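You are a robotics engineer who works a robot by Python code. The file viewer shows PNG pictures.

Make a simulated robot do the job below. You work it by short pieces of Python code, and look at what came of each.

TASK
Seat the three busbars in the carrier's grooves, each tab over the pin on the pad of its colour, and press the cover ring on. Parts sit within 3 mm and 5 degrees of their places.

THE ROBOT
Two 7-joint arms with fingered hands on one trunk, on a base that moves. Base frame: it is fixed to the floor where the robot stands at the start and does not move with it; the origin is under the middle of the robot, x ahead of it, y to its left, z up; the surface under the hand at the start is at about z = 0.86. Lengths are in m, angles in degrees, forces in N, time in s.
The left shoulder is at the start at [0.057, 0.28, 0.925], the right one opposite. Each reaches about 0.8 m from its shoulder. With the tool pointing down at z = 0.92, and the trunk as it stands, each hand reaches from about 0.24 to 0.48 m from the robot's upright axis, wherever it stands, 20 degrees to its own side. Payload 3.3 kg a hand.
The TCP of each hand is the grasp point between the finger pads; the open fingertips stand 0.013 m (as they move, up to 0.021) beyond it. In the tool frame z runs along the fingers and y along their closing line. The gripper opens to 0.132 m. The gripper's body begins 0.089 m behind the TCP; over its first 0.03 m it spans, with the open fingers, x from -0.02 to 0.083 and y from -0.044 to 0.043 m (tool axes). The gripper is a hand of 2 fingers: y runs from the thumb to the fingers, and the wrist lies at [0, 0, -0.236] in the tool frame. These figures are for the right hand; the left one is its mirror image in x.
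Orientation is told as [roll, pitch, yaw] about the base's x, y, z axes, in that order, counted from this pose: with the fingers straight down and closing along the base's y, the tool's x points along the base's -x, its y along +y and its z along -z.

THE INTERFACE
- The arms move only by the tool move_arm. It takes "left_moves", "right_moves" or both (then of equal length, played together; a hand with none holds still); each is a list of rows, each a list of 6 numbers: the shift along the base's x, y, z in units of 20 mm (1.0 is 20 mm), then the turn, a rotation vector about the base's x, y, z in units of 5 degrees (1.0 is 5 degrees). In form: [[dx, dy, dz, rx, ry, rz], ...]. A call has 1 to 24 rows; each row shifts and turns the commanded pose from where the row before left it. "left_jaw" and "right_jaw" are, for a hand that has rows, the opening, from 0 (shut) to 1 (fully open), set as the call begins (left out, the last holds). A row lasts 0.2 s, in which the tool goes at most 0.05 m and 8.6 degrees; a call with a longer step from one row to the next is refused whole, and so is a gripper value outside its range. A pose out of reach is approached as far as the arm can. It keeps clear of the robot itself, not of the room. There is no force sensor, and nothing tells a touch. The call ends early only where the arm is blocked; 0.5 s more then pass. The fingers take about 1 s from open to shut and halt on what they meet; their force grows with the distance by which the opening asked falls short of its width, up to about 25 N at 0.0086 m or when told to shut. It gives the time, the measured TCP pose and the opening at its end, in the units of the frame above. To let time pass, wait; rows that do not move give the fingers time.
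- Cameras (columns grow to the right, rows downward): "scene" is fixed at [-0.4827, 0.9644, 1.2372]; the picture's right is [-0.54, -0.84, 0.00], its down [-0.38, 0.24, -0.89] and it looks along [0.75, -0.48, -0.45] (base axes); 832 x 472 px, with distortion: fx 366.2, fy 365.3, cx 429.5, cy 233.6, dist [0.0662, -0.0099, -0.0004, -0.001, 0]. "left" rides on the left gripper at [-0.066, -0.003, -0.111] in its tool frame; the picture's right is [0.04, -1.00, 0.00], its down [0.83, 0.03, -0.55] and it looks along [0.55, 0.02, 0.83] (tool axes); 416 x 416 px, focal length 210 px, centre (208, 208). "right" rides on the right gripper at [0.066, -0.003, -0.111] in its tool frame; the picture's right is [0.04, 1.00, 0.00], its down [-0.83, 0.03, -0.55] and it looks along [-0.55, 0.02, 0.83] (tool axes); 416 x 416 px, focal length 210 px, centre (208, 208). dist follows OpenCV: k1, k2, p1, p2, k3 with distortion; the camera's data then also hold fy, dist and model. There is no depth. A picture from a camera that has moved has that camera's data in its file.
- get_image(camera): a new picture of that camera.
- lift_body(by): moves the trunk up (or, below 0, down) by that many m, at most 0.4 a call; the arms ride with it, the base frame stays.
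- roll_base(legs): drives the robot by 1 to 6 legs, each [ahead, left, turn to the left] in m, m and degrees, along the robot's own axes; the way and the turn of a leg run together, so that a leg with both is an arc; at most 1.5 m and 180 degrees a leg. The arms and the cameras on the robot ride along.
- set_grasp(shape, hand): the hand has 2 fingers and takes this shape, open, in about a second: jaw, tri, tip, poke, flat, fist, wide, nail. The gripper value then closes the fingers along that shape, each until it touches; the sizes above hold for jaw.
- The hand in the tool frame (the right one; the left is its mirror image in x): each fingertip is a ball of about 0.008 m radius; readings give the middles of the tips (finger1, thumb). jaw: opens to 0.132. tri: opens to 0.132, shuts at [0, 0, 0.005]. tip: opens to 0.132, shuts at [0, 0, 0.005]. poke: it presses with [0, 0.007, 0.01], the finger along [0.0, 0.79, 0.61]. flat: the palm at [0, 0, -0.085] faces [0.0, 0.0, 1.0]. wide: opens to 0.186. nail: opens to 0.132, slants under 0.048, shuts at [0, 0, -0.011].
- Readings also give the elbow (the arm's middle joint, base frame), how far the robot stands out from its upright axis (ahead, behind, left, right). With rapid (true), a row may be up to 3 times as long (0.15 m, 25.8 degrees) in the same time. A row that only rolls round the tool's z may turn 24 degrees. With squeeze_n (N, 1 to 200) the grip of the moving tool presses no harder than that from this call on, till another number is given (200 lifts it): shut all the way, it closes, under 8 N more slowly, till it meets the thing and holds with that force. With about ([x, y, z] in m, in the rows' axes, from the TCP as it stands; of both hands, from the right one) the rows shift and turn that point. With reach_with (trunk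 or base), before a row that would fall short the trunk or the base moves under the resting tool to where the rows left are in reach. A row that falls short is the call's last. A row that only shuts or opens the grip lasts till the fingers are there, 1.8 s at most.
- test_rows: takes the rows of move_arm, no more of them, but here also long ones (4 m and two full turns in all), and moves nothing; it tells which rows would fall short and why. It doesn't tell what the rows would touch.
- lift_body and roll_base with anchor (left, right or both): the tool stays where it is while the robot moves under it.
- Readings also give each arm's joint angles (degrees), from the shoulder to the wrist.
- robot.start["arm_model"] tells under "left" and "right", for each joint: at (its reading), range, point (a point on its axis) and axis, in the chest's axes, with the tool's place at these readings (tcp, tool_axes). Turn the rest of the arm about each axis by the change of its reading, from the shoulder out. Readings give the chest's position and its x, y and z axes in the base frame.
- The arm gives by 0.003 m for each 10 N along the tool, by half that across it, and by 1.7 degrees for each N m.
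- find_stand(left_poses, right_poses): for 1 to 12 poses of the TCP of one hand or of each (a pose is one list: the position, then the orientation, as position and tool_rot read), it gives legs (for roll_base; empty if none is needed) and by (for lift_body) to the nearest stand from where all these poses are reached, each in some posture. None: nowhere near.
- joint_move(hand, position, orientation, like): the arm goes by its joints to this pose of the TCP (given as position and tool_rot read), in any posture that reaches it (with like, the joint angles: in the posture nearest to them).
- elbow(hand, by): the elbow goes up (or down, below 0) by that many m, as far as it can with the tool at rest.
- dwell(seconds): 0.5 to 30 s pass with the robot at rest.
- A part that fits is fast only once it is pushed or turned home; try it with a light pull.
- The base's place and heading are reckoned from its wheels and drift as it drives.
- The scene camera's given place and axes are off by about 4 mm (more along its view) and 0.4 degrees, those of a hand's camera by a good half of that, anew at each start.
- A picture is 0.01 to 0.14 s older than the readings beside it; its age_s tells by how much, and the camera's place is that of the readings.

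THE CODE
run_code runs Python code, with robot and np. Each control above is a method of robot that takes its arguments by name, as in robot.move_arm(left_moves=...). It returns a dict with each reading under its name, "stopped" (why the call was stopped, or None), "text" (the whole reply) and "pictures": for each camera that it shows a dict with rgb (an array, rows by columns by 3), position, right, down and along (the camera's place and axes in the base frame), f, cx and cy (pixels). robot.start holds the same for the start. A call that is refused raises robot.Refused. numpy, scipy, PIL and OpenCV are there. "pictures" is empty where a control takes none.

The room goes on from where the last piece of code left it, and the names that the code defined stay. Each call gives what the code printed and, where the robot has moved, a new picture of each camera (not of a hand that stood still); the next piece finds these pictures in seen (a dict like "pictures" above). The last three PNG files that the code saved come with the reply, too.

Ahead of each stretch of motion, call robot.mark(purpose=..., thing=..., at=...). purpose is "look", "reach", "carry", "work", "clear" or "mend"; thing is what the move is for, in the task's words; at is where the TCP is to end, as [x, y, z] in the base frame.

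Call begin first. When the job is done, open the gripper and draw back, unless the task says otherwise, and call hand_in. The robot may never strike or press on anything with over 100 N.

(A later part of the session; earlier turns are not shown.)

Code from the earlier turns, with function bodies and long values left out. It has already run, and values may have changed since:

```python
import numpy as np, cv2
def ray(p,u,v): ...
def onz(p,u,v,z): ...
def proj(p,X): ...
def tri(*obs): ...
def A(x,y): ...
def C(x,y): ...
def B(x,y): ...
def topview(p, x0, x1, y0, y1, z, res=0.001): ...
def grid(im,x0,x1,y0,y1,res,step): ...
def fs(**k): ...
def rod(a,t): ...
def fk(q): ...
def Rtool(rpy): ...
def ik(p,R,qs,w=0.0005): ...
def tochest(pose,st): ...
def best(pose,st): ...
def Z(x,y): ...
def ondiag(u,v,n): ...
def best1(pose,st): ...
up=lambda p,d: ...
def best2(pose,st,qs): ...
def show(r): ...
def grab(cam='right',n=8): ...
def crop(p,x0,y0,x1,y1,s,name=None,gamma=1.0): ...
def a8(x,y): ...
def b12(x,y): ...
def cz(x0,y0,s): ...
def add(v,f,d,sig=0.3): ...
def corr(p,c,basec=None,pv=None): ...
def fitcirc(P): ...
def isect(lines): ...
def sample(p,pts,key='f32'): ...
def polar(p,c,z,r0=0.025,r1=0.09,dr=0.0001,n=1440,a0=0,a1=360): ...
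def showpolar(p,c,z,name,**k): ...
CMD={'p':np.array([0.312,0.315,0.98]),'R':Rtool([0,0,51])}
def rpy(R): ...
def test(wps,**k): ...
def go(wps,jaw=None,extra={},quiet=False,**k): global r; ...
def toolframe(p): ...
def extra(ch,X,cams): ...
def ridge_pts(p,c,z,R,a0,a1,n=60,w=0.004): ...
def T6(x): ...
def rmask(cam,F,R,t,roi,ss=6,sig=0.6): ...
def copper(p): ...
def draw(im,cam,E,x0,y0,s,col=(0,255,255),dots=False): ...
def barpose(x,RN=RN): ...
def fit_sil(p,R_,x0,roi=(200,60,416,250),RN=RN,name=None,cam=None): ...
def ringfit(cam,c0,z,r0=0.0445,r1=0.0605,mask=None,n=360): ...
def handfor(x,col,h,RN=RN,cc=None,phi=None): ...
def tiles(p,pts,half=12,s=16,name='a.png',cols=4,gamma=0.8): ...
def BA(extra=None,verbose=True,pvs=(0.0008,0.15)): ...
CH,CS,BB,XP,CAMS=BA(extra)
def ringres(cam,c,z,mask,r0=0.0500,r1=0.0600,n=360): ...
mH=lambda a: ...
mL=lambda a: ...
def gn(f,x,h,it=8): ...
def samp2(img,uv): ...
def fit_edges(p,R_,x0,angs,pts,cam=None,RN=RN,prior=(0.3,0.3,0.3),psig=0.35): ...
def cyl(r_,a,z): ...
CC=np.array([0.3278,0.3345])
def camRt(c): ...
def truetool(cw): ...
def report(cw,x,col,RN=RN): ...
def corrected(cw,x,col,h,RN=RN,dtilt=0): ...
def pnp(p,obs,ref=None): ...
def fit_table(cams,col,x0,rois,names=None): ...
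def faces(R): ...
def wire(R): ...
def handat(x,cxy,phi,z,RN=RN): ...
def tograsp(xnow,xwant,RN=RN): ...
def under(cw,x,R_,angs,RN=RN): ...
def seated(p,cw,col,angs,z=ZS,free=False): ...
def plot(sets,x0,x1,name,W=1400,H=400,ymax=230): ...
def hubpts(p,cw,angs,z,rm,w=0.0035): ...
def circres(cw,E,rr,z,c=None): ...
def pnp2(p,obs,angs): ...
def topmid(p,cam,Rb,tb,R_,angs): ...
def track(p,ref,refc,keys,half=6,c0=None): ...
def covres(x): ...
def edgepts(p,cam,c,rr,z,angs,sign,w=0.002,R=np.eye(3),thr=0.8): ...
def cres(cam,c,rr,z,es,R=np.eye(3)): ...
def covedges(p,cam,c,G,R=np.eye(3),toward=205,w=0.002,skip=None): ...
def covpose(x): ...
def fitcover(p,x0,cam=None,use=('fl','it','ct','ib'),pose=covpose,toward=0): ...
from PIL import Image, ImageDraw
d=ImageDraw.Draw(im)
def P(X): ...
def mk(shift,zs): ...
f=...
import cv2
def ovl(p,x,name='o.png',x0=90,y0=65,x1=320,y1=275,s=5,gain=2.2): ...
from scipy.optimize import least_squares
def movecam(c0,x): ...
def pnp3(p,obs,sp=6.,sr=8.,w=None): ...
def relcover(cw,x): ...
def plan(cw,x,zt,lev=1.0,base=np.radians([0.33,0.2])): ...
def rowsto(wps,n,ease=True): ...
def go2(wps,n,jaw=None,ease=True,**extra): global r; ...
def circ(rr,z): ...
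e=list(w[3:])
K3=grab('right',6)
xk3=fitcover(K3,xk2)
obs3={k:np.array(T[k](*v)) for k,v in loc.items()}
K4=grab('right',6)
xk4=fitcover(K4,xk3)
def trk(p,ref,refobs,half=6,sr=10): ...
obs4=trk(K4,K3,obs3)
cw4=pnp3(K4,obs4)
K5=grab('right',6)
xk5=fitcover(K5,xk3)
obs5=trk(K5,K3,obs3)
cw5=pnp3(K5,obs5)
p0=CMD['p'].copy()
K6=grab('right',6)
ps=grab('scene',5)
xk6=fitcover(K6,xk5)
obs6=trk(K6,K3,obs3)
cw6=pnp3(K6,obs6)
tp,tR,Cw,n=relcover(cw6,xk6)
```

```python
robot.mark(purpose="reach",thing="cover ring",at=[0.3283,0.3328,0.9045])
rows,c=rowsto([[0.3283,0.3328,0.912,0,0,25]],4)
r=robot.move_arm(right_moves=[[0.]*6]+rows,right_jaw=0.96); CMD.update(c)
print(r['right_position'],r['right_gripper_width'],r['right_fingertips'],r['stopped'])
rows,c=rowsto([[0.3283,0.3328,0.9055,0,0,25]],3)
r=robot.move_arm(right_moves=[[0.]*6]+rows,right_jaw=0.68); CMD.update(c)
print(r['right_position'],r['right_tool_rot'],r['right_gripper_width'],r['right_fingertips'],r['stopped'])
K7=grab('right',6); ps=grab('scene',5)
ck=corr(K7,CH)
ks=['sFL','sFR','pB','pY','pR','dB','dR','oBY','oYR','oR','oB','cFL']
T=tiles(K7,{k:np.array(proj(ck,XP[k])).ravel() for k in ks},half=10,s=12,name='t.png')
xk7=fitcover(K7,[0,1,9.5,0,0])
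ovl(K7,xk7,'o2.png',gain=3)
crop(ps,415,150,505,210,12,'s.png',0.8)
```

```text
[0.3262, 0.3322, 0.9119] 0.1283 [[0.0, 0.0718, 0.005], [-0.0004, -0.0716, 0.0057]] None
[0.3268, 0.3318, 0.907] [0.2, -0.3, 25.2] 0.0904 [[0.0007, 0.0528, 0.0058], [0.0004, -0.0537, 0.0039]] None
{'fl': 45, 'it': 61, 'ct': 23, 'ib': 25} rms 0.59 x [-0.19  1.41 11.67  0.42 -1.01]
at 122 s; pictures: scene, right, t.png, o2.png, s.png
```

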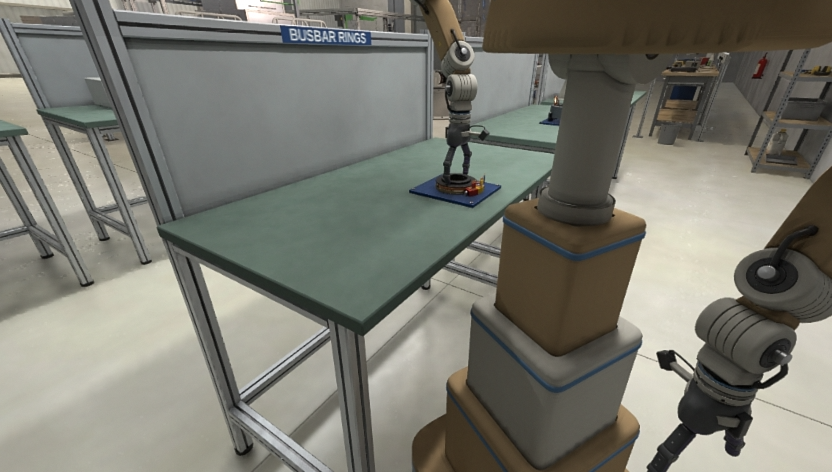

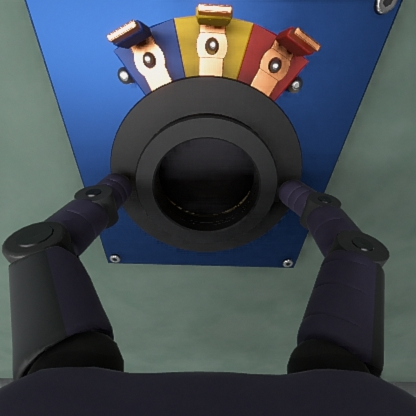

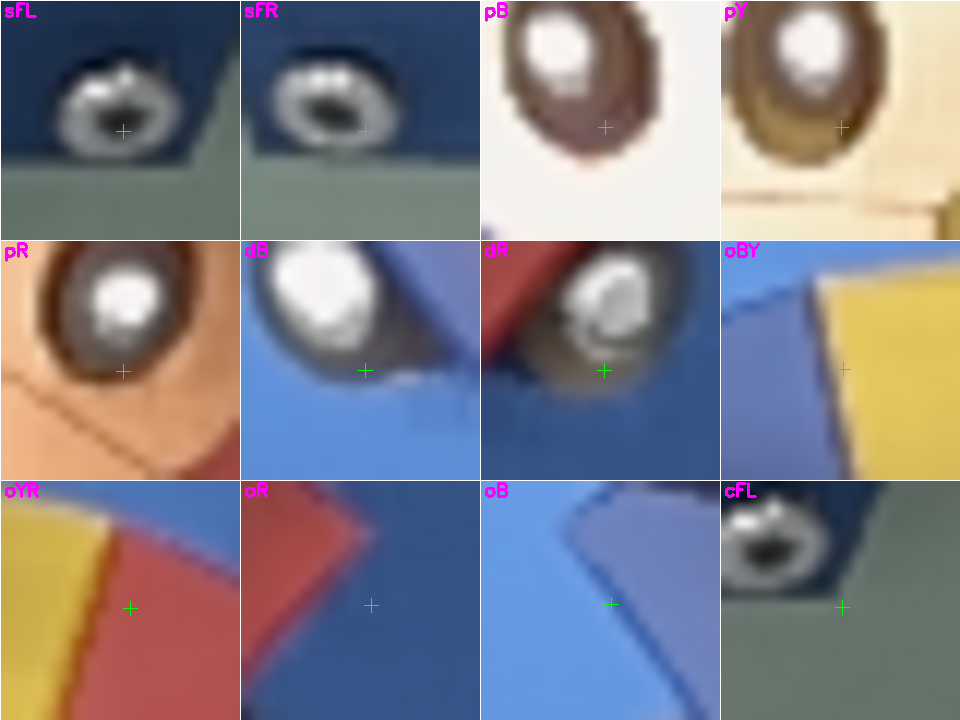

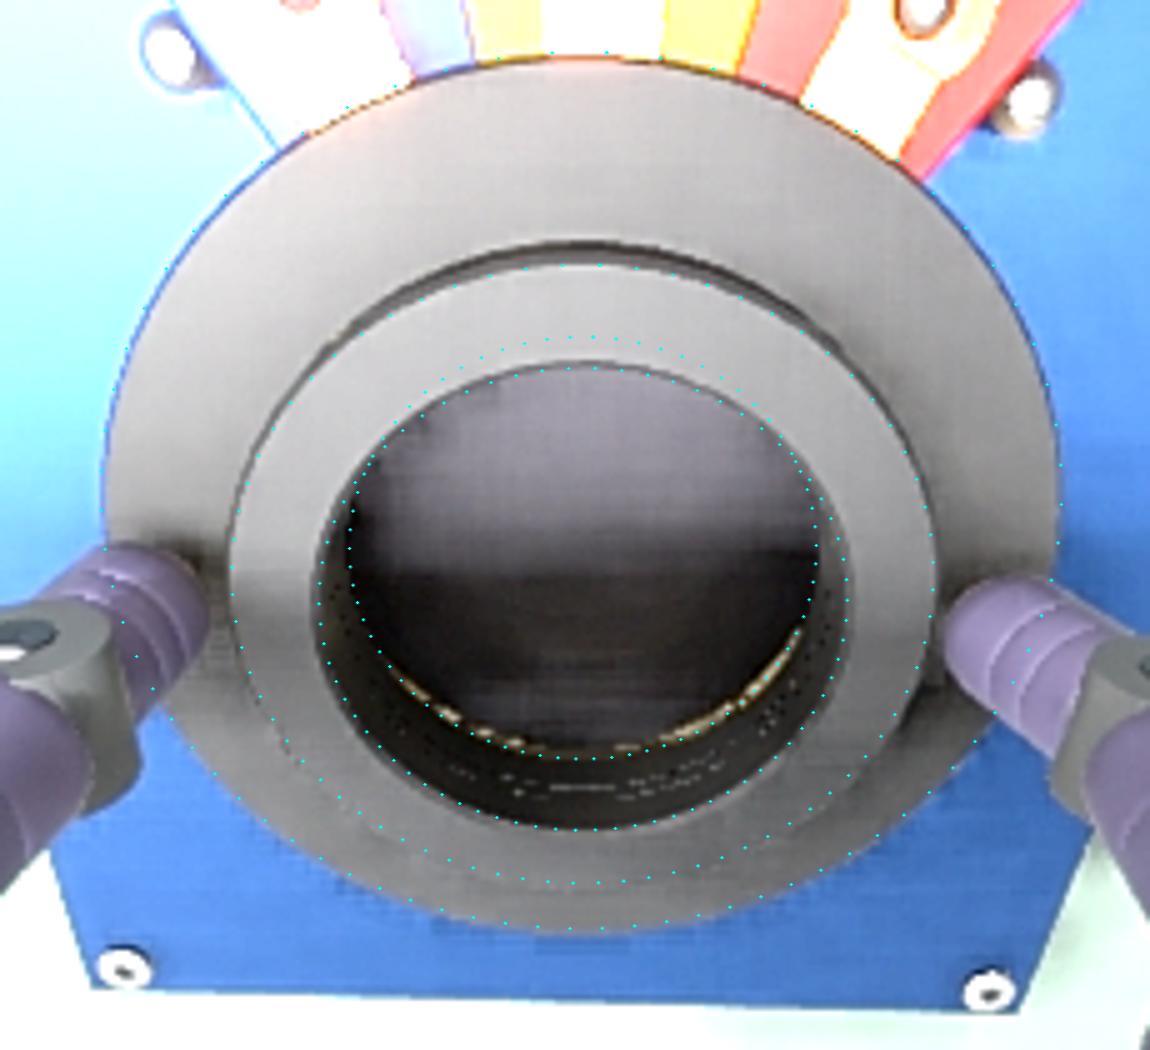

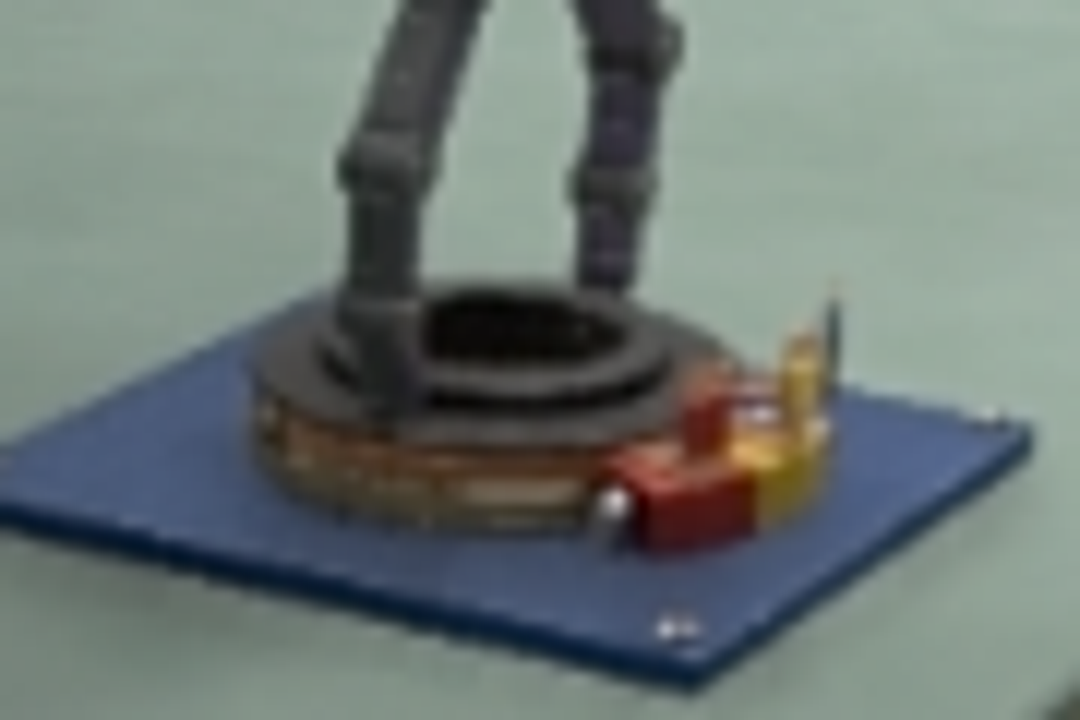

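```python
loc={'sFL':(120,119),'sFR':(336,115),'pB':(559,47),'pY':(812,44),'pR':(127,298),'oBY':(814,278),'oYR':(117,521),'oR':(375,534),'oB':(560,533),'cFL':(836,597)}
obs7={k:np.array(T[k](*v)) for k,v in loc.items()}
cw7=pnp3(K7,obs7)
tp,tR,Cw,n=relcover(cw7,xk7)
print(tp,Cw,np.degrees(np.arcsin(n[:2])), 'off mm',(Cw[:2]-np.array(CC)[:2])*1000, CMD['p'])
```

```text
pnp3 [ 1.42  2.05 -1.22  0.06 -2.42  1.23] {'sFL': (np.float64(-0.1), np.float64(0.1)), 'sFR': (np.float64(0.2), np.float64(0.1)), 'pB': (np.float64(0.3), np.float64(0.3)), 'pY': (np.float64(0.4), np.float64(0.1)), 'pR': (np.float64(-0.9), np.float64(0.2)), 'oBY': (np.float64(-0.6), np.float64(-0.1)), 'oYR': (np.float64(0.1), np.float64(-0.2)), 'oR': (np.float64(-0.1), np.float64(0.0)), 'oB': (np.float64(-0.0), np.float64(-0.7)), 'cFL': (np.float64(0.1), np.float64(-0.0))}
[0.3279 0.3332 0.9068] [0.3274 0.3345 0.8876] [0.6178 0.5966] off mm [-0.3781  0.0132] [0.3283 0.3328 0.9055]
at 122 s; pictures: none, as the robot has not moved
```

```python
robot.mark(purpose="work",thing="cover ring",at=[0.3283,0.3328,0.902])
rows,c=rowsto([[0.3283,0.3328,0.8895,0,0,25]],7)
r=robot.move_arm(right_moves=rows+[[0.]*6]); CMD.update(c)
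print(r['right_position'],r['right_tool_rot'],r['right_gripper_width'],r['right_fingertips'],r['stopped'],r['chest position'])
K8=grab('right',6); ps=grab('scene',5)
xk8=fitcover(K8,[-0.2,1.4,9.5,0.4,-1])
obs8=trk(K8,K7,obs7)
cw8=pnp3(K8,obs8)
tp,tR,Cw,n=relcover(cw8,xk8)
print(tp,Cw,np.degrees(np.arcsin(n[:2])), 'off mm',(Cw[:2]-np.array(CC)[:2])*1000, CMD['p'])
ovl(K8,xk8,'o2.png',gain=3)
crop(ps,415,150,505,210,12,'s.png',0.8)
```

```text
[0.3266, 0.3346, 0.9063] [0.2, -0.4, 25.2] 0.0879 [[0.0002, 0.0526, 0.0035], [0.0006, -0.0545, 0.0039]] None [-0.1249, 0.4004, 1.4508]
{'fl': 47, 'it': 60, 'ct': 23, 'ib': 25} rms 0.56 x [-0.12  0.66 10.21  0.24 -1.08]
sFL [-0.5  1. ] 0.95 | sFR [-1.25  0.25] 0.9 | pB [-2.5  -0.75] 0.97 | pY [-1.25 -0.75] 0.98 | pR [-0.5  -0.25] 0.98 | oBY [-2. -1.] 1.0 | oYR [-0.75 -1.  ] 1.0 | oR [ 0.25 -0.25] 0.99 | oB [-3.   -0.75] 0.98 | cFL [-0.5  1. ] 0.98 | 
pnp3 [ 0.26  1.38 -1.55 -2.26 -3.35  1.09] {'sFL': (np.float64(-0.1), np.float64(0.1)), 'sFR': (np.float64(0.1), np.float64(0.2)), 'pB': (np.float64(0.4), np.float64(0.5)), 'pY': (np.float64(0.2), np.float64(0.2)), 'pR': (np.float64(-0.8), np.float64(0.3)), 'oBY': (np.float64(-0.8), np.float64(-0.4)), 'oYR': (np.float64(0.2), np.float64(-0.2)), 'oR': (np.float64(-0.1), np.float64(0.1)), 'oB': (np.float64(0.1), np.float64(-0.7)), 'cFL': (np.float64(0.2), np.float64(-0.1))}
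[0.3276 0.334  0.9053] [0.3274 0.3346 0.8875] [0.4092 0.5254] off mm [-0.3808  0.1075] [0.3283 0.3328 0.8895]
at 124 s; pictures: scene, o2.png, s.png
```

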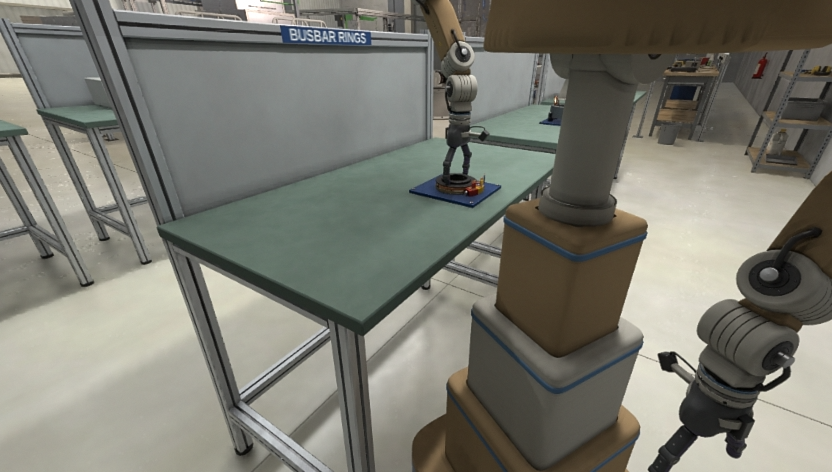

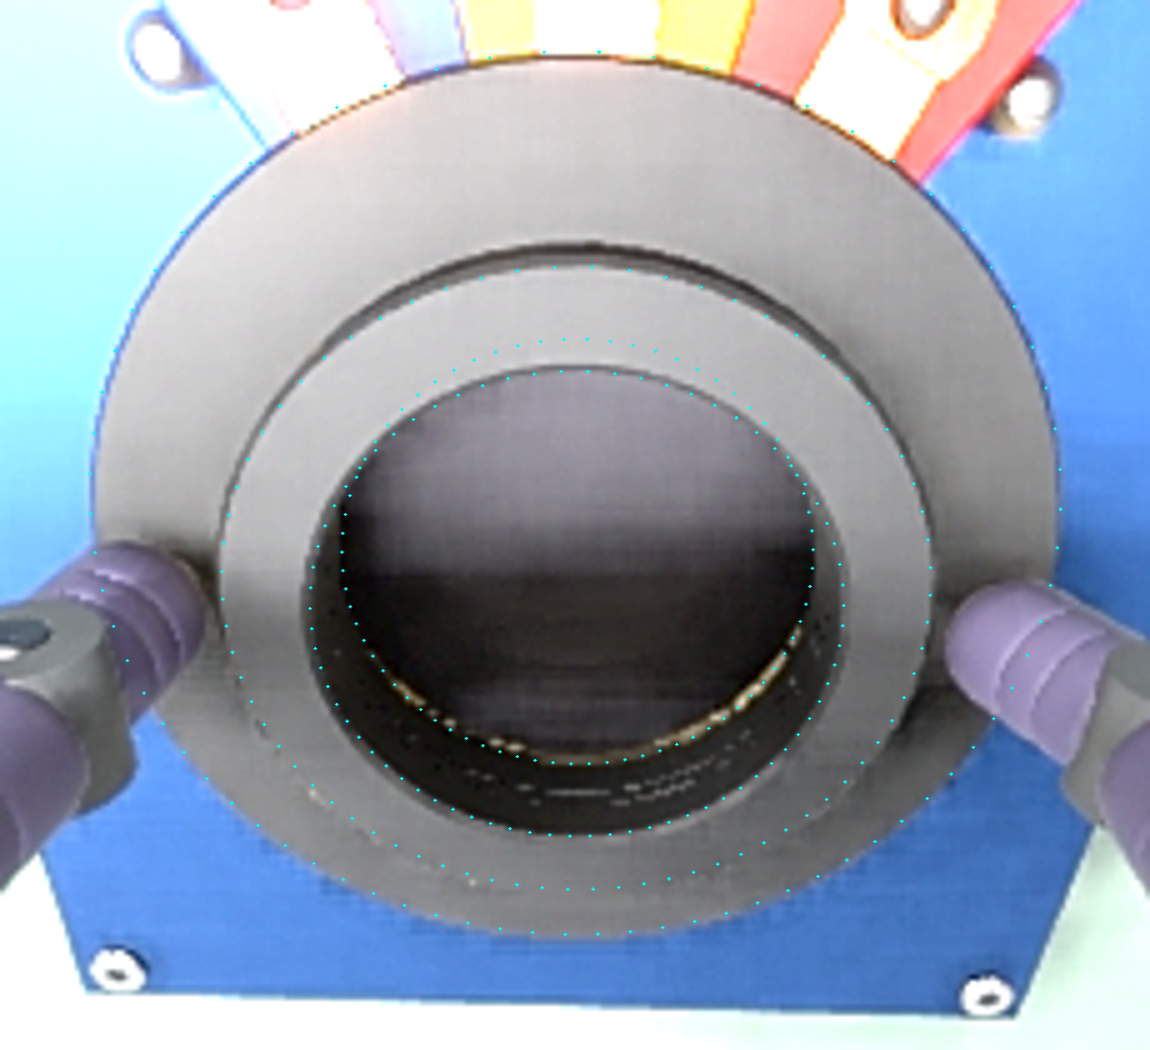

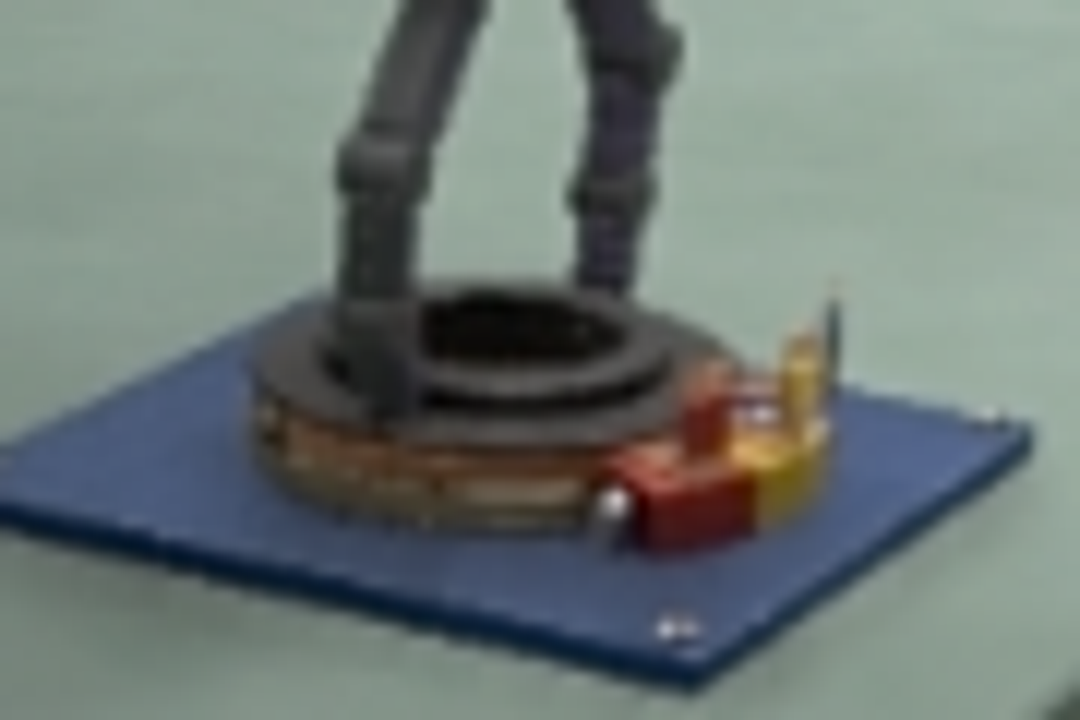

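```python
robot.mark(purpose="work",thing="cover ring",at=[0.3283,0.3328,0.908])
rows,c=rowsto([[0.3283,0.3328,0.9048,0,0,25]],4)
r=robot.move_arm(right_moves=rows,right_jaw=0.0,squeeze_n=25); CMD.update(c)
print(r['right_position'],r['right_gripper_width'],r['right_fingertips'],r['stopped'])
rows,c=rowsto([[0.3283,0.3328,0.9108,0,0,25]],4)
r=robot.move_arm(right_moves=rows); CMD.update(c)
print(r['right_position'],r['right_tool_rot'],r['right_gripper_width'],r['right_fingertips'],r['stopped'],r['chest position'])
K9=grab('right',6); ps=grab('scene',5)
xk9=fitcover(K9,[-0.2,1.0,12.5,0.4,-1])
obs9=trk(K9,K7,obs7)
cw9=pnp3(K9,obs9)
tp,tR,Cw,n=relcover(cw9,xk9)
print(tp,Cw,np.degrees(np.arcsin(n[:2])), 'off mm',(Cw[:2]-np.array(CC)[:2])*1000, CMD['p'])
ovl(K9,xk9,'o2.png',gain=3)
crop(ps,415,150,505,210,12,'s.png',0.8)
```

```text
[0.3266, 0.3343, 0.9069] 0.0847 [[0.0013, 0.0486, 0.0051], [-0.0001, -0.0529, 0.0051]] None
[0.3257, 0.3337, 0.9121] [0.0, -0.2, 25.0] 0.0653 [[0.0007, 0.0411, 0.005], [0.0001, -0.0404, 0.0037]] None [-0.1215, 0.4005, 1.4503]
{'fl': 46, 'it': 46, 'ct': 23, 'ib': 13} rms 0.59 x [-0.45 -1.07 16.31  0.11 -0.61]
sFL [-4.   -3.25] 0.88 | sFR [-0.75 -3.75] 0.94 | pB [-2.5   0.75] 0.97 | pY [-5.5   1.25] 0.95 | pR [-7.75  0.25] 0.95 | oBY [-3.75  2.5 ] 1.0 | oYR [-7.    2.25] 1.0 | oR [-8.75  0.5 ] 0.99 | oB [-1.25  1.25] 0.97 | cFL [-4.   -3.75] 0.96 | 
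pnp3 [ 0.71  0.81  0.03  1.2  -0.49  1.31] {'sFL': (np.float64(-0.1), np.float64(-0.2)), 'sFR': (np.float64(0.3), np.float64(0.1)), 'pB': (np.float64(0.2), np.float64(0.2)), 'pY': (np.float64(0.5), np.float64(0.1)), 'pR': (np.float64(-0.6), np.float64(0.4)), 'oBY': (np.float64(-0.7), np.float64(-0.2)), 'oYR': (np.float64(-0.0), np.float64(-0.2)), 'oR': (np.float64(-0.0), np.float64(0.1)), 'oB': (np.float64(0.0), np.float64(-0.9)), 'cFL': (np.float64(0.2), np.float64(0.2))}
[0.3266 0.3353 0.9118] [0.3274 0.3346 0.8879] [0.3864 0.2069] off mm [-0.3529  0.0827] [0.3283 0.3328 0.9108]
at 126 s; pictures: scene, right, o2.png, s.png
```

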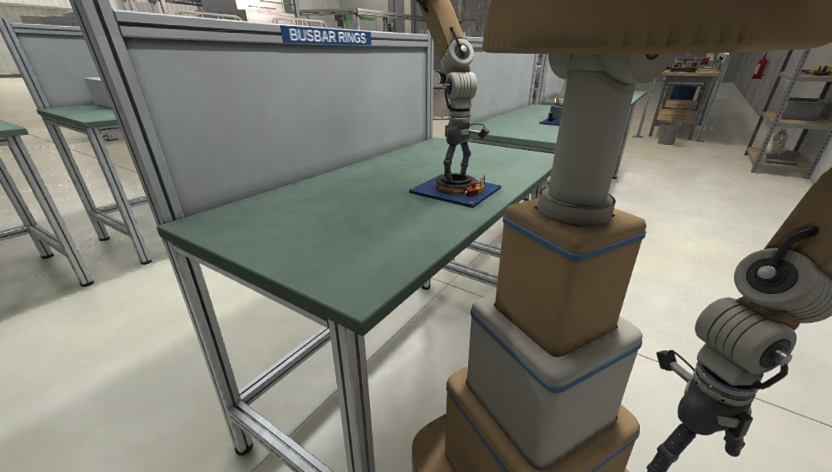

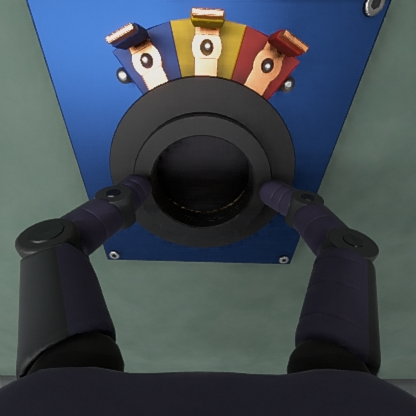

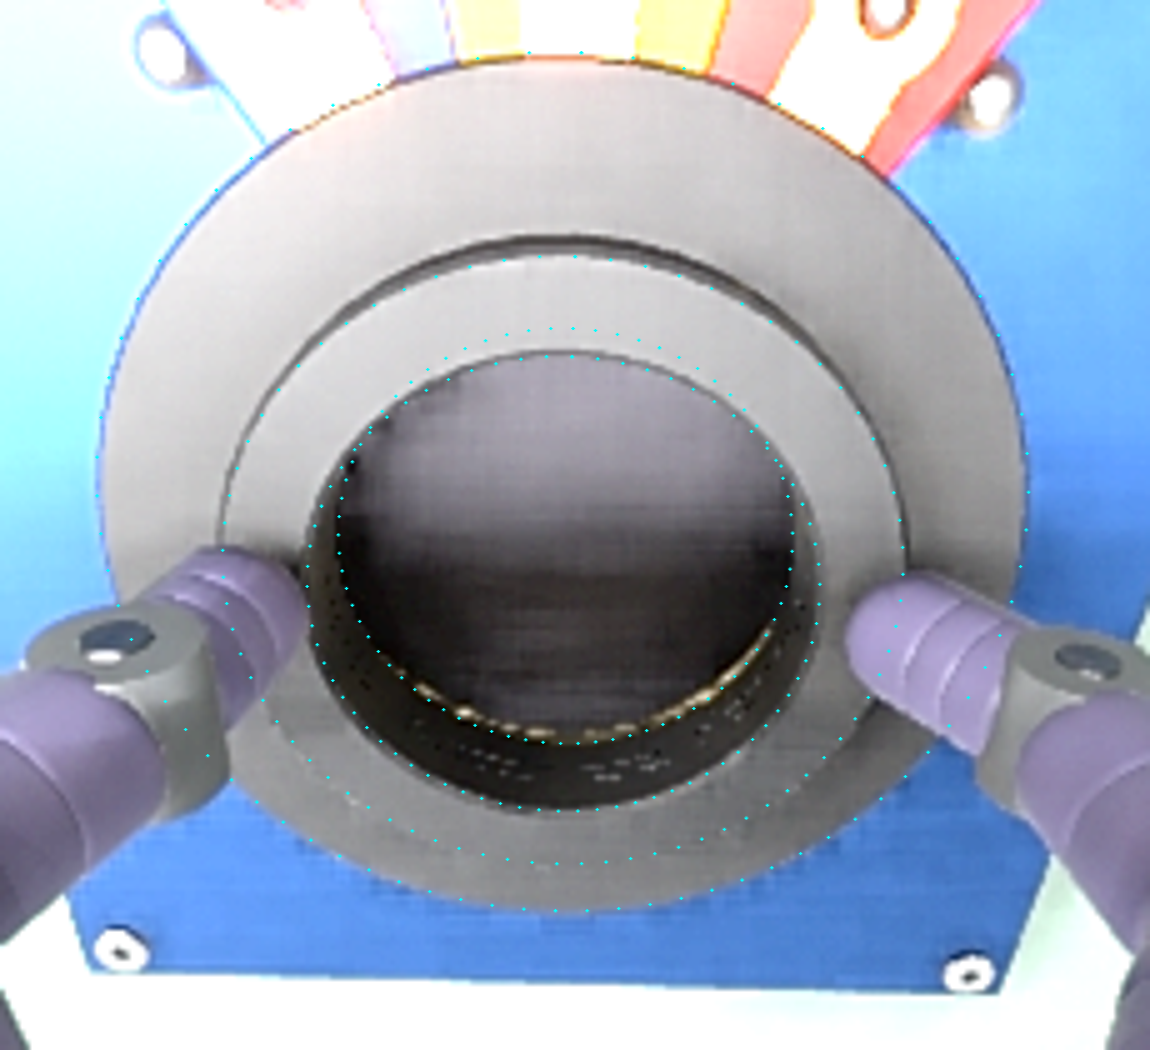

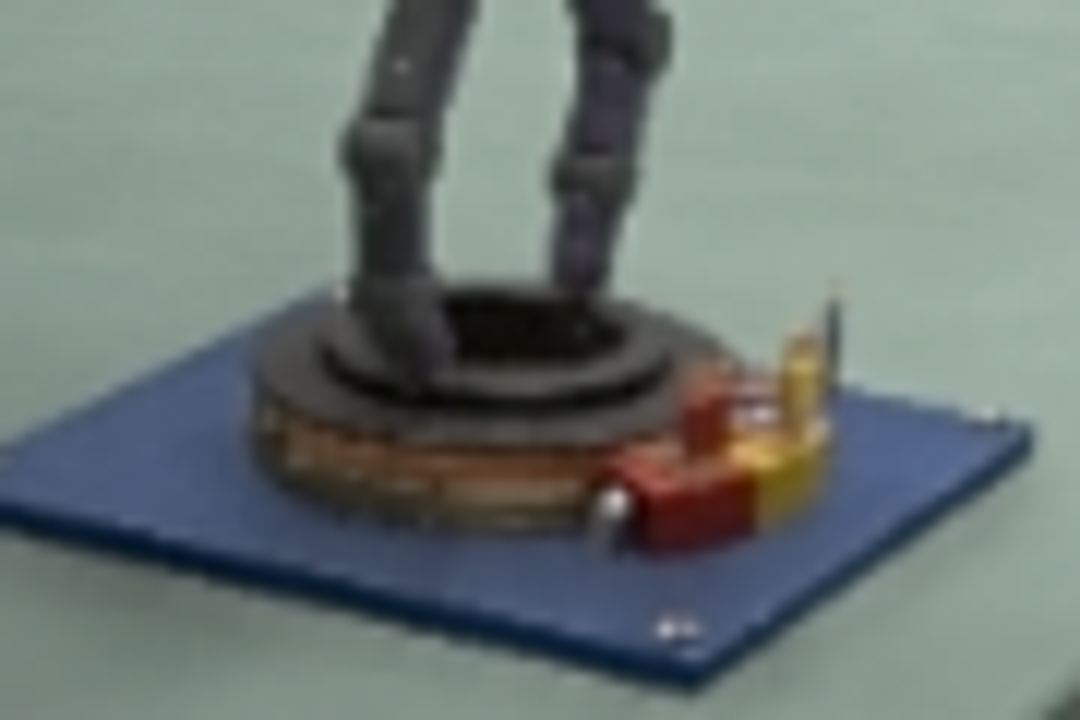

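```python
robot.mark(purpose="reach",thing="cover ring",at=[0.3282,0.3331,0.8963])
zs=[0.9135,0.9145,0.9135,0.910,0.905,0.8995,0.8963]
rows=[];pz=CMD['p'].copy()
for z in zs:
    t=np.array([0.3282,0.3331,z]); rows.append([float(v) for v in (t-pz)/0.02]+[0.,0.,0.]); pz=t
r=robot.move_arm(right_moves=rows,right_jaw=0.97); CMD['p']=pz
print(r['right_position'],r['right_gripper_width'],r['right_fingertips'],r['stopped'])
KA=grab('right',6)
xa=fitcover(KA,[-0.2,1.0,1.2,0.2,-0.7])
obsA=trk(KA,K7,obs7,sr=14)
cwA=pnp3(KA,obsA)
tp,tR,Cw,n=relcover(cwA,xa)
print(tp,Cw,np.degrees(np.arcsin(n[:2])), 'off mm',(Cw[:2]-np.array(CC)[:2])*1000, CMD['p'])
crop(KA,0,0,416,416,2,'h.png',0.8)
```

```text
[0.3274, 0.3335, 0.8963] 0.1271 [[0.0008, 0.0716, 0.0055], [-0.0003, -0.0721, 0.0053]] None
{'fl': 48, 'it': 54, 'ct': 23, 'ib': 24} rms 0.66 x [ 0.42  0.77  1.42  0.28 -1.06]
sFL [3. 8.] 0.96 | sFR [-5.25  7.75] 0.94 | pB [-7.5 -3. ] 0.93 | pY [-0.75 -4.5 ] 0.92 | pR [ 5.   -1.75] 0.95 | oBY [-5.   -6.75] 1.0 | oYR [ 3.25 -6.25] 1.0 | oR [ 8.   -2.25] 0.98 | oB [-10.25  -3.5 ] 0.97 | cFL [3. 8.] 0.91 | 
pnp3 [0.5  0.6  0.85 1.   2.25 3.02] {'sFL': (np.float64(-0.3), np.float64(0.2)), 'sFR': (np.float64(0.5), np.float64(0.1)), 'pB': (np.float64(0.7), np.float64(0.6)), 'pY': (np.float64(0.2), np.float64(0.4)), 'pR': (np.float64(-0.9), np.float64(0.1)), 'oBY': (np.float64(-0.6), np.float64(-0.4)), 'oYR': (np.float64(0.1), np.float64(-0.3)), 'oR': (np.float64(-0.0), np.float64(0.1)), 'oB': (np.float64(-0.0), np.float64(-0.7)), 'cFL': (np.float64(0.1), np.float64(-0.1))}
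[0.3282 0.3342 0.8966] [0.3274 0.3346 0.8876] [0.7386 0.606 ] off mm [-0.3729  0.1009] [0.3282 0.3331 0.8963]
at 128 s; pictures: scene, right, h.png
```

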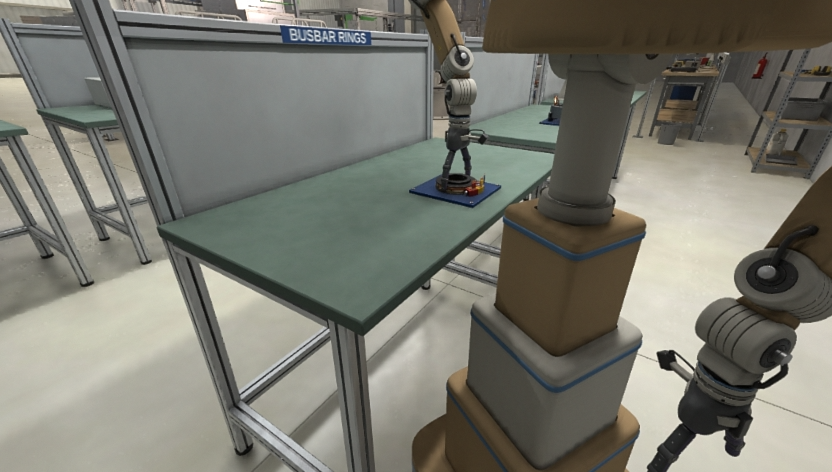

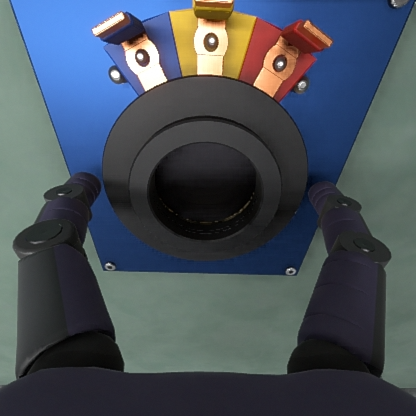

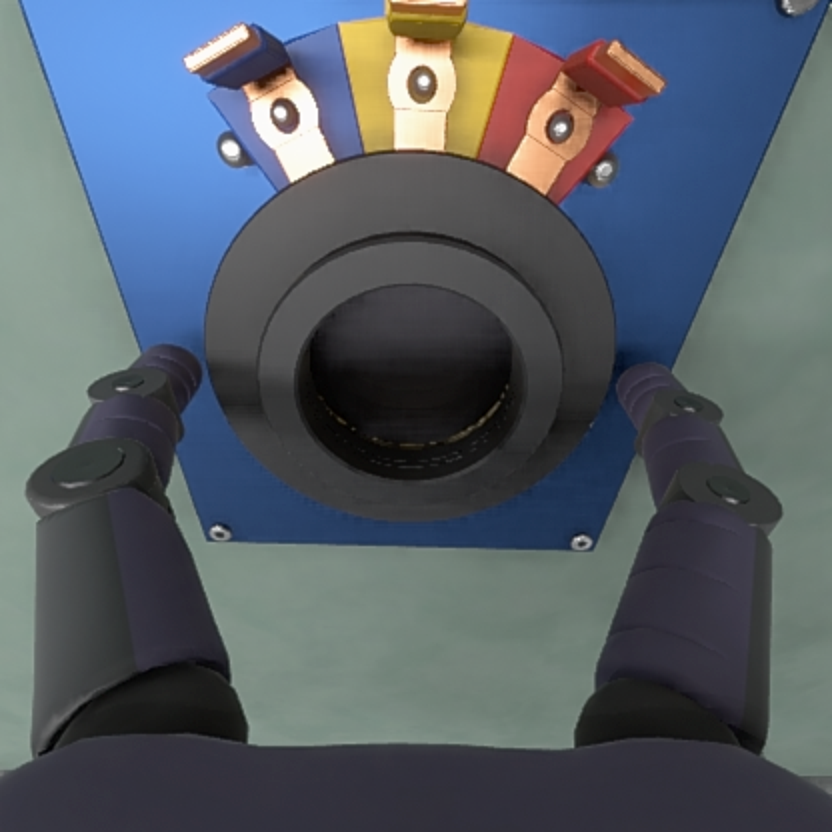

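```python
robot.mark(purpose="work",thing="cover ring",at=[0.3282,0.3331,0.898])
rows,c=rowsto([[0.3282,0.3331,0.9003,0,0,25]],4)
r=robot.move_arm(right_moves=[[0.]*6]*3+rows,right_jaw=0.0,squeeze_n=22); CMD.update(c)
print(r['right_position'],r['right_tool_rot'],r['right_gripper_width'],r['right_fingertips'],r['stopped'],r['chest position'])
KB=grab('right',6); ps=grab('scene',5)
xb=fitcover(KB,[0.4,0.8,2,0.2,-1])
obsB=trk(KB,KA,obsA)
cwB=pnp3(KB,obsB)
tp,tR,Cw,n=relcover(cwB,xb)
print(tp,Cw,np.degrees(np.arcsin(n[:2])), 'off mm',(Cw[:2]-np.array(CC)[:2])*1000, CMD['p'])
ovl(KB,xb,'o2.png',gain=3)
crop(ps,415,150,505,210,12,'s.png',0.8)
```

```text
[0.3265, 0.3327, 0.9002] [0.0, -0.1, 25.0] 0.1167 [[-0.0004, 0.065, 0.0065], [-0.0002, -0.0656, 0.0046]] None [-0.1209, 0.3997, 1.4503]
{'fl': 51, 'it': 56, 'ct': 23, 'ib': 24} rms 0.69 x [-0.27  0.67  1.77  0.34  0.4 ]
sFL [-1.25 -1.  ] 0.96 | sFR [ 1.25 -0.75] 0.91 | pB [0.75 2.25] 0.98 | pY [-0.75  2.5 ] 0.97 | pR [-2.  2.] 0.98 | oBY [0.25 3.5 ] 0.99 | oYR [-1.75  3.25] 1.0 | oR [-3.  2.] 0.97 | oB [1.5 2. ] 0.94 | cFL [-1.25 -1.  ] 0.93 | 
pnp3 [ 0.49  1.64 -1.29  0.87 -1.44  1.95] {'sFL': (np.float64(-0.1), np.float64(0.1)), 'sFR': (np.float64(-0.1), np.float64(0.0)), 'pB': (np.float64(0.8), np.float64(0.6)), 'pY': (np.float64(0.2), np.float64(0.6)), 'pR': (np.float64(-1.1), np.float64(0.0)), 'oBY': (np.float64(-0.6), np.float64(-0.5)), 'oYR': (np.float64(0.0), np.float64(-0.3)), 'oR': (np.float64(0.1), np.float64(0.1)), 'oB': (np.float64(0.1), np.float64(-0.2)), 'cFL': (np.float64(0.3), np.float64(-0.1))}
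[0.3275 0.334  0.8985] [0.3275 0.3348 0.8891] [-0.5236  0.0076] off mm [-0.3011  0.2663] [0.3282 0.3331 0.9003]
at 131 s; pictures: scene, right, o2.png, s.png
```

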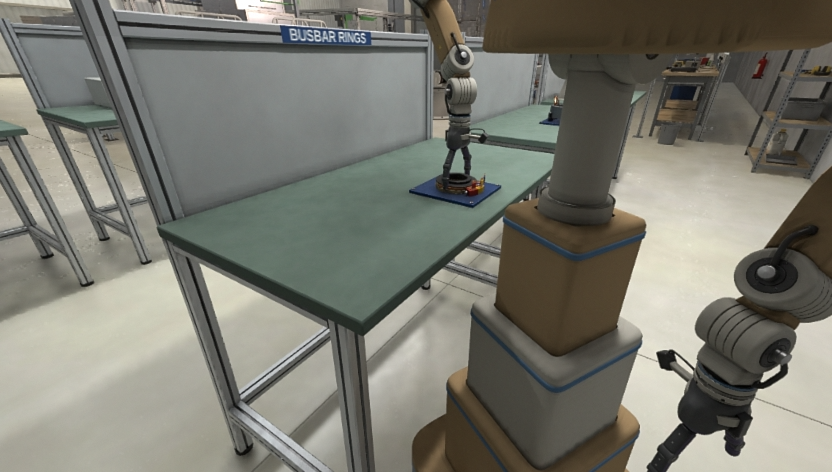

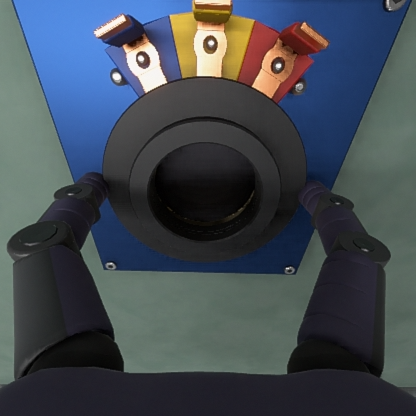

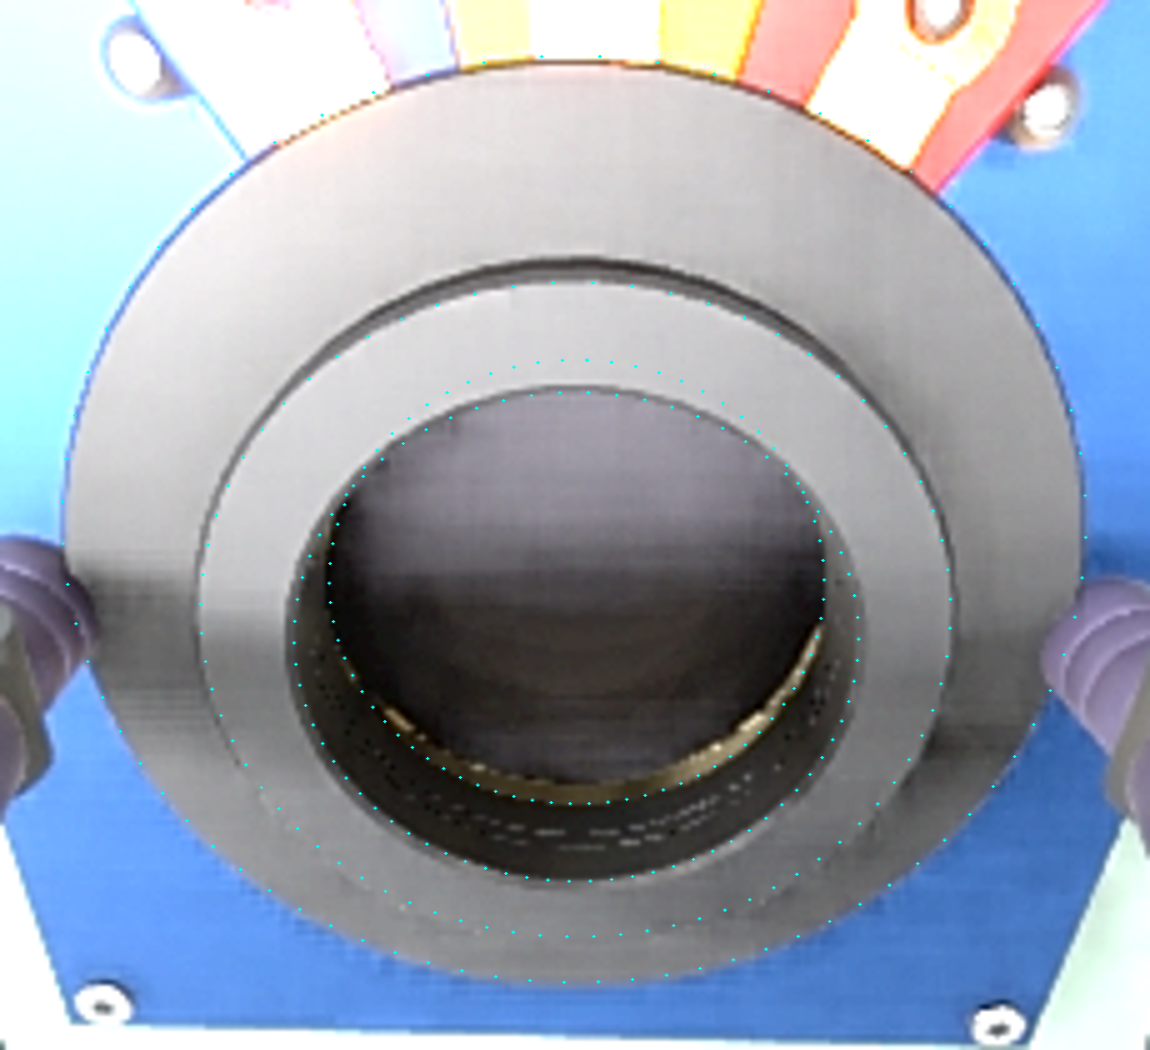

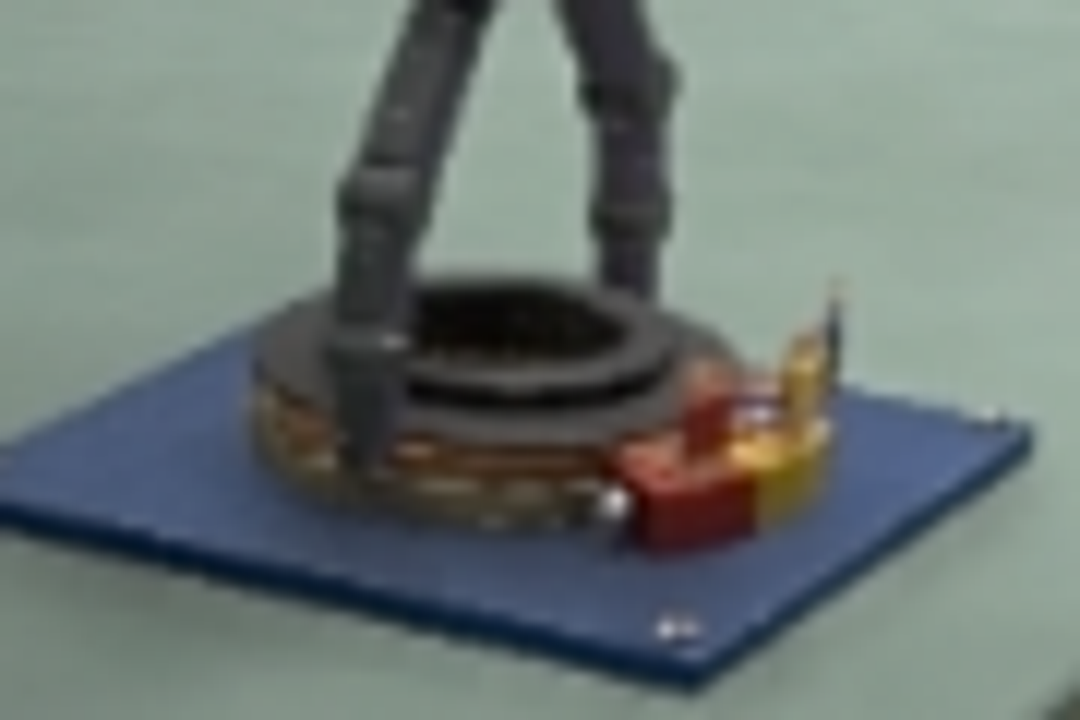

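```python
psB=grab('scene',16); KB2=grab('right',10)
def mosaic(ps_,x0,y0,x1,y1,s,name,gain=1.0,gamma=0.8):
    ims=[np.array(Image.fromarray((255*np.clip(p['rgb'][y0:y1,x0:x1].astype(float)/255*gain,0,1)**gamma).astype(np.uint8)).resize(((x1-x0)*s,(y1-y0)*s),Image.BICUBIC)) for p in ps_]
    Image.fromarray(np.vstack(ims)).save(name)
mosaic([KA,KB2],85,0,340,105,4,'m.png')
crop(psB,425,165,495,205,16,'s.png',0.7)
# track plate-fixed points and carrier points separately between the rest picture and the pulled one
def sub(p,ref,uv,half=6,sr=6):
    k=8
    A=cv2.resize(ref['rgb'].astype(np.float32),None,fx=k,fy=k,interpolation=cv2.INTER_CUBIC); B=cv2.resize(p['rgb'].astype(np.float32),None,fx=k,fy=k,interpolation=cv2.INTER_CUBIC)
    pad=200; A=cv2.copyMakeBorder(A,pad,pad,pad,pad,cv2.BORDER_REPLICATE); B=cv2.copyMakeBorder(B,pad,pad,pad,pad,cv2.BORDER_REPLICATE)
    out={}
    for kk,u in uv.items():
        c=np.round((np.array(u)+0.5)*k-0.5).astype(int)+pad; h=half*k; H=h+sr*k
        m=cv2.matchTemplate(B[c[1]-H:c[1]+H+1,c[0]-H:c[0]+H+1],A[c[1]-h:c[1]+h+1,c[0]-h:c[0]+h+1],cv2.TM_CCOEFF_NORMED); _,sc,_,l=cv2.minMaxLoc(m)
        out[kk]=((np.array(l)-sr*k)/k,sc)
    return out
XP['cFR']=np.array(XP['cFR'])
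pts={k:np.array(proj(cwA,XP[k])).ravel() for k in ['sFL','sFR','cFL','cFR','dB','dR','pB','pY','pR','oBY','oYR','oR','oB']}
Xf={'fB':onz(cwA,np.array([109.,25.]),0.918),'fR':onz(cwA,np.array([317.,34.]),0.918)}
Xall={k:np.array(XP[k]) for k in pts}; Xall.update({k:np.array(v).ravel() for k,v in Xf.items()})
pts.update({'fB':np.array([109.,25.]),'fR':np.array([317.,34.])})
d=sub(KB2,KA,{k:v for k,v in pts.items() if k[0]!='d'}); d.update(sub(KB2,KA,{k:v for k,v in pts.items() if k[0]=='d'},half=4))
fixed=['sFL','sFR','cFL','cFR','dB','dR']
def f(x): 
    c=movecam(cwA,x); return np.concatenate([(np.array(proj(c,Xall[k])).ravel()-pts[k]-d[k][0])/0.2 for k in fixed]+[x[3:]/3.])
s_=least_squares(f,np.zeros(6)); cB=movecam(cwA,s_.x); print(np.round(s_.x,2))
for k in pts: print(k,d[k][0],round(d[k][1],2),'unexplained',np.round(pts[k]+d[k][0]-np.array(proj(cB,Xall[k])).ravel(),2))
```

```text
Traceback (most recent call last):
  File "code107", line 20, in <module>
    Xf={'fB':onz(cwA,np.array([109.,25.]),0.918),'fR':onz(cwA,np.array([317.,34.]),0.918)}
             ~~~^^^^^^^^^^^^^^^^^^^^^^^^^^^^^^^^
TypeError: onz() missing 1 required positional argument: 'z'
at 131 s; pictures: m.png, s.png
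```

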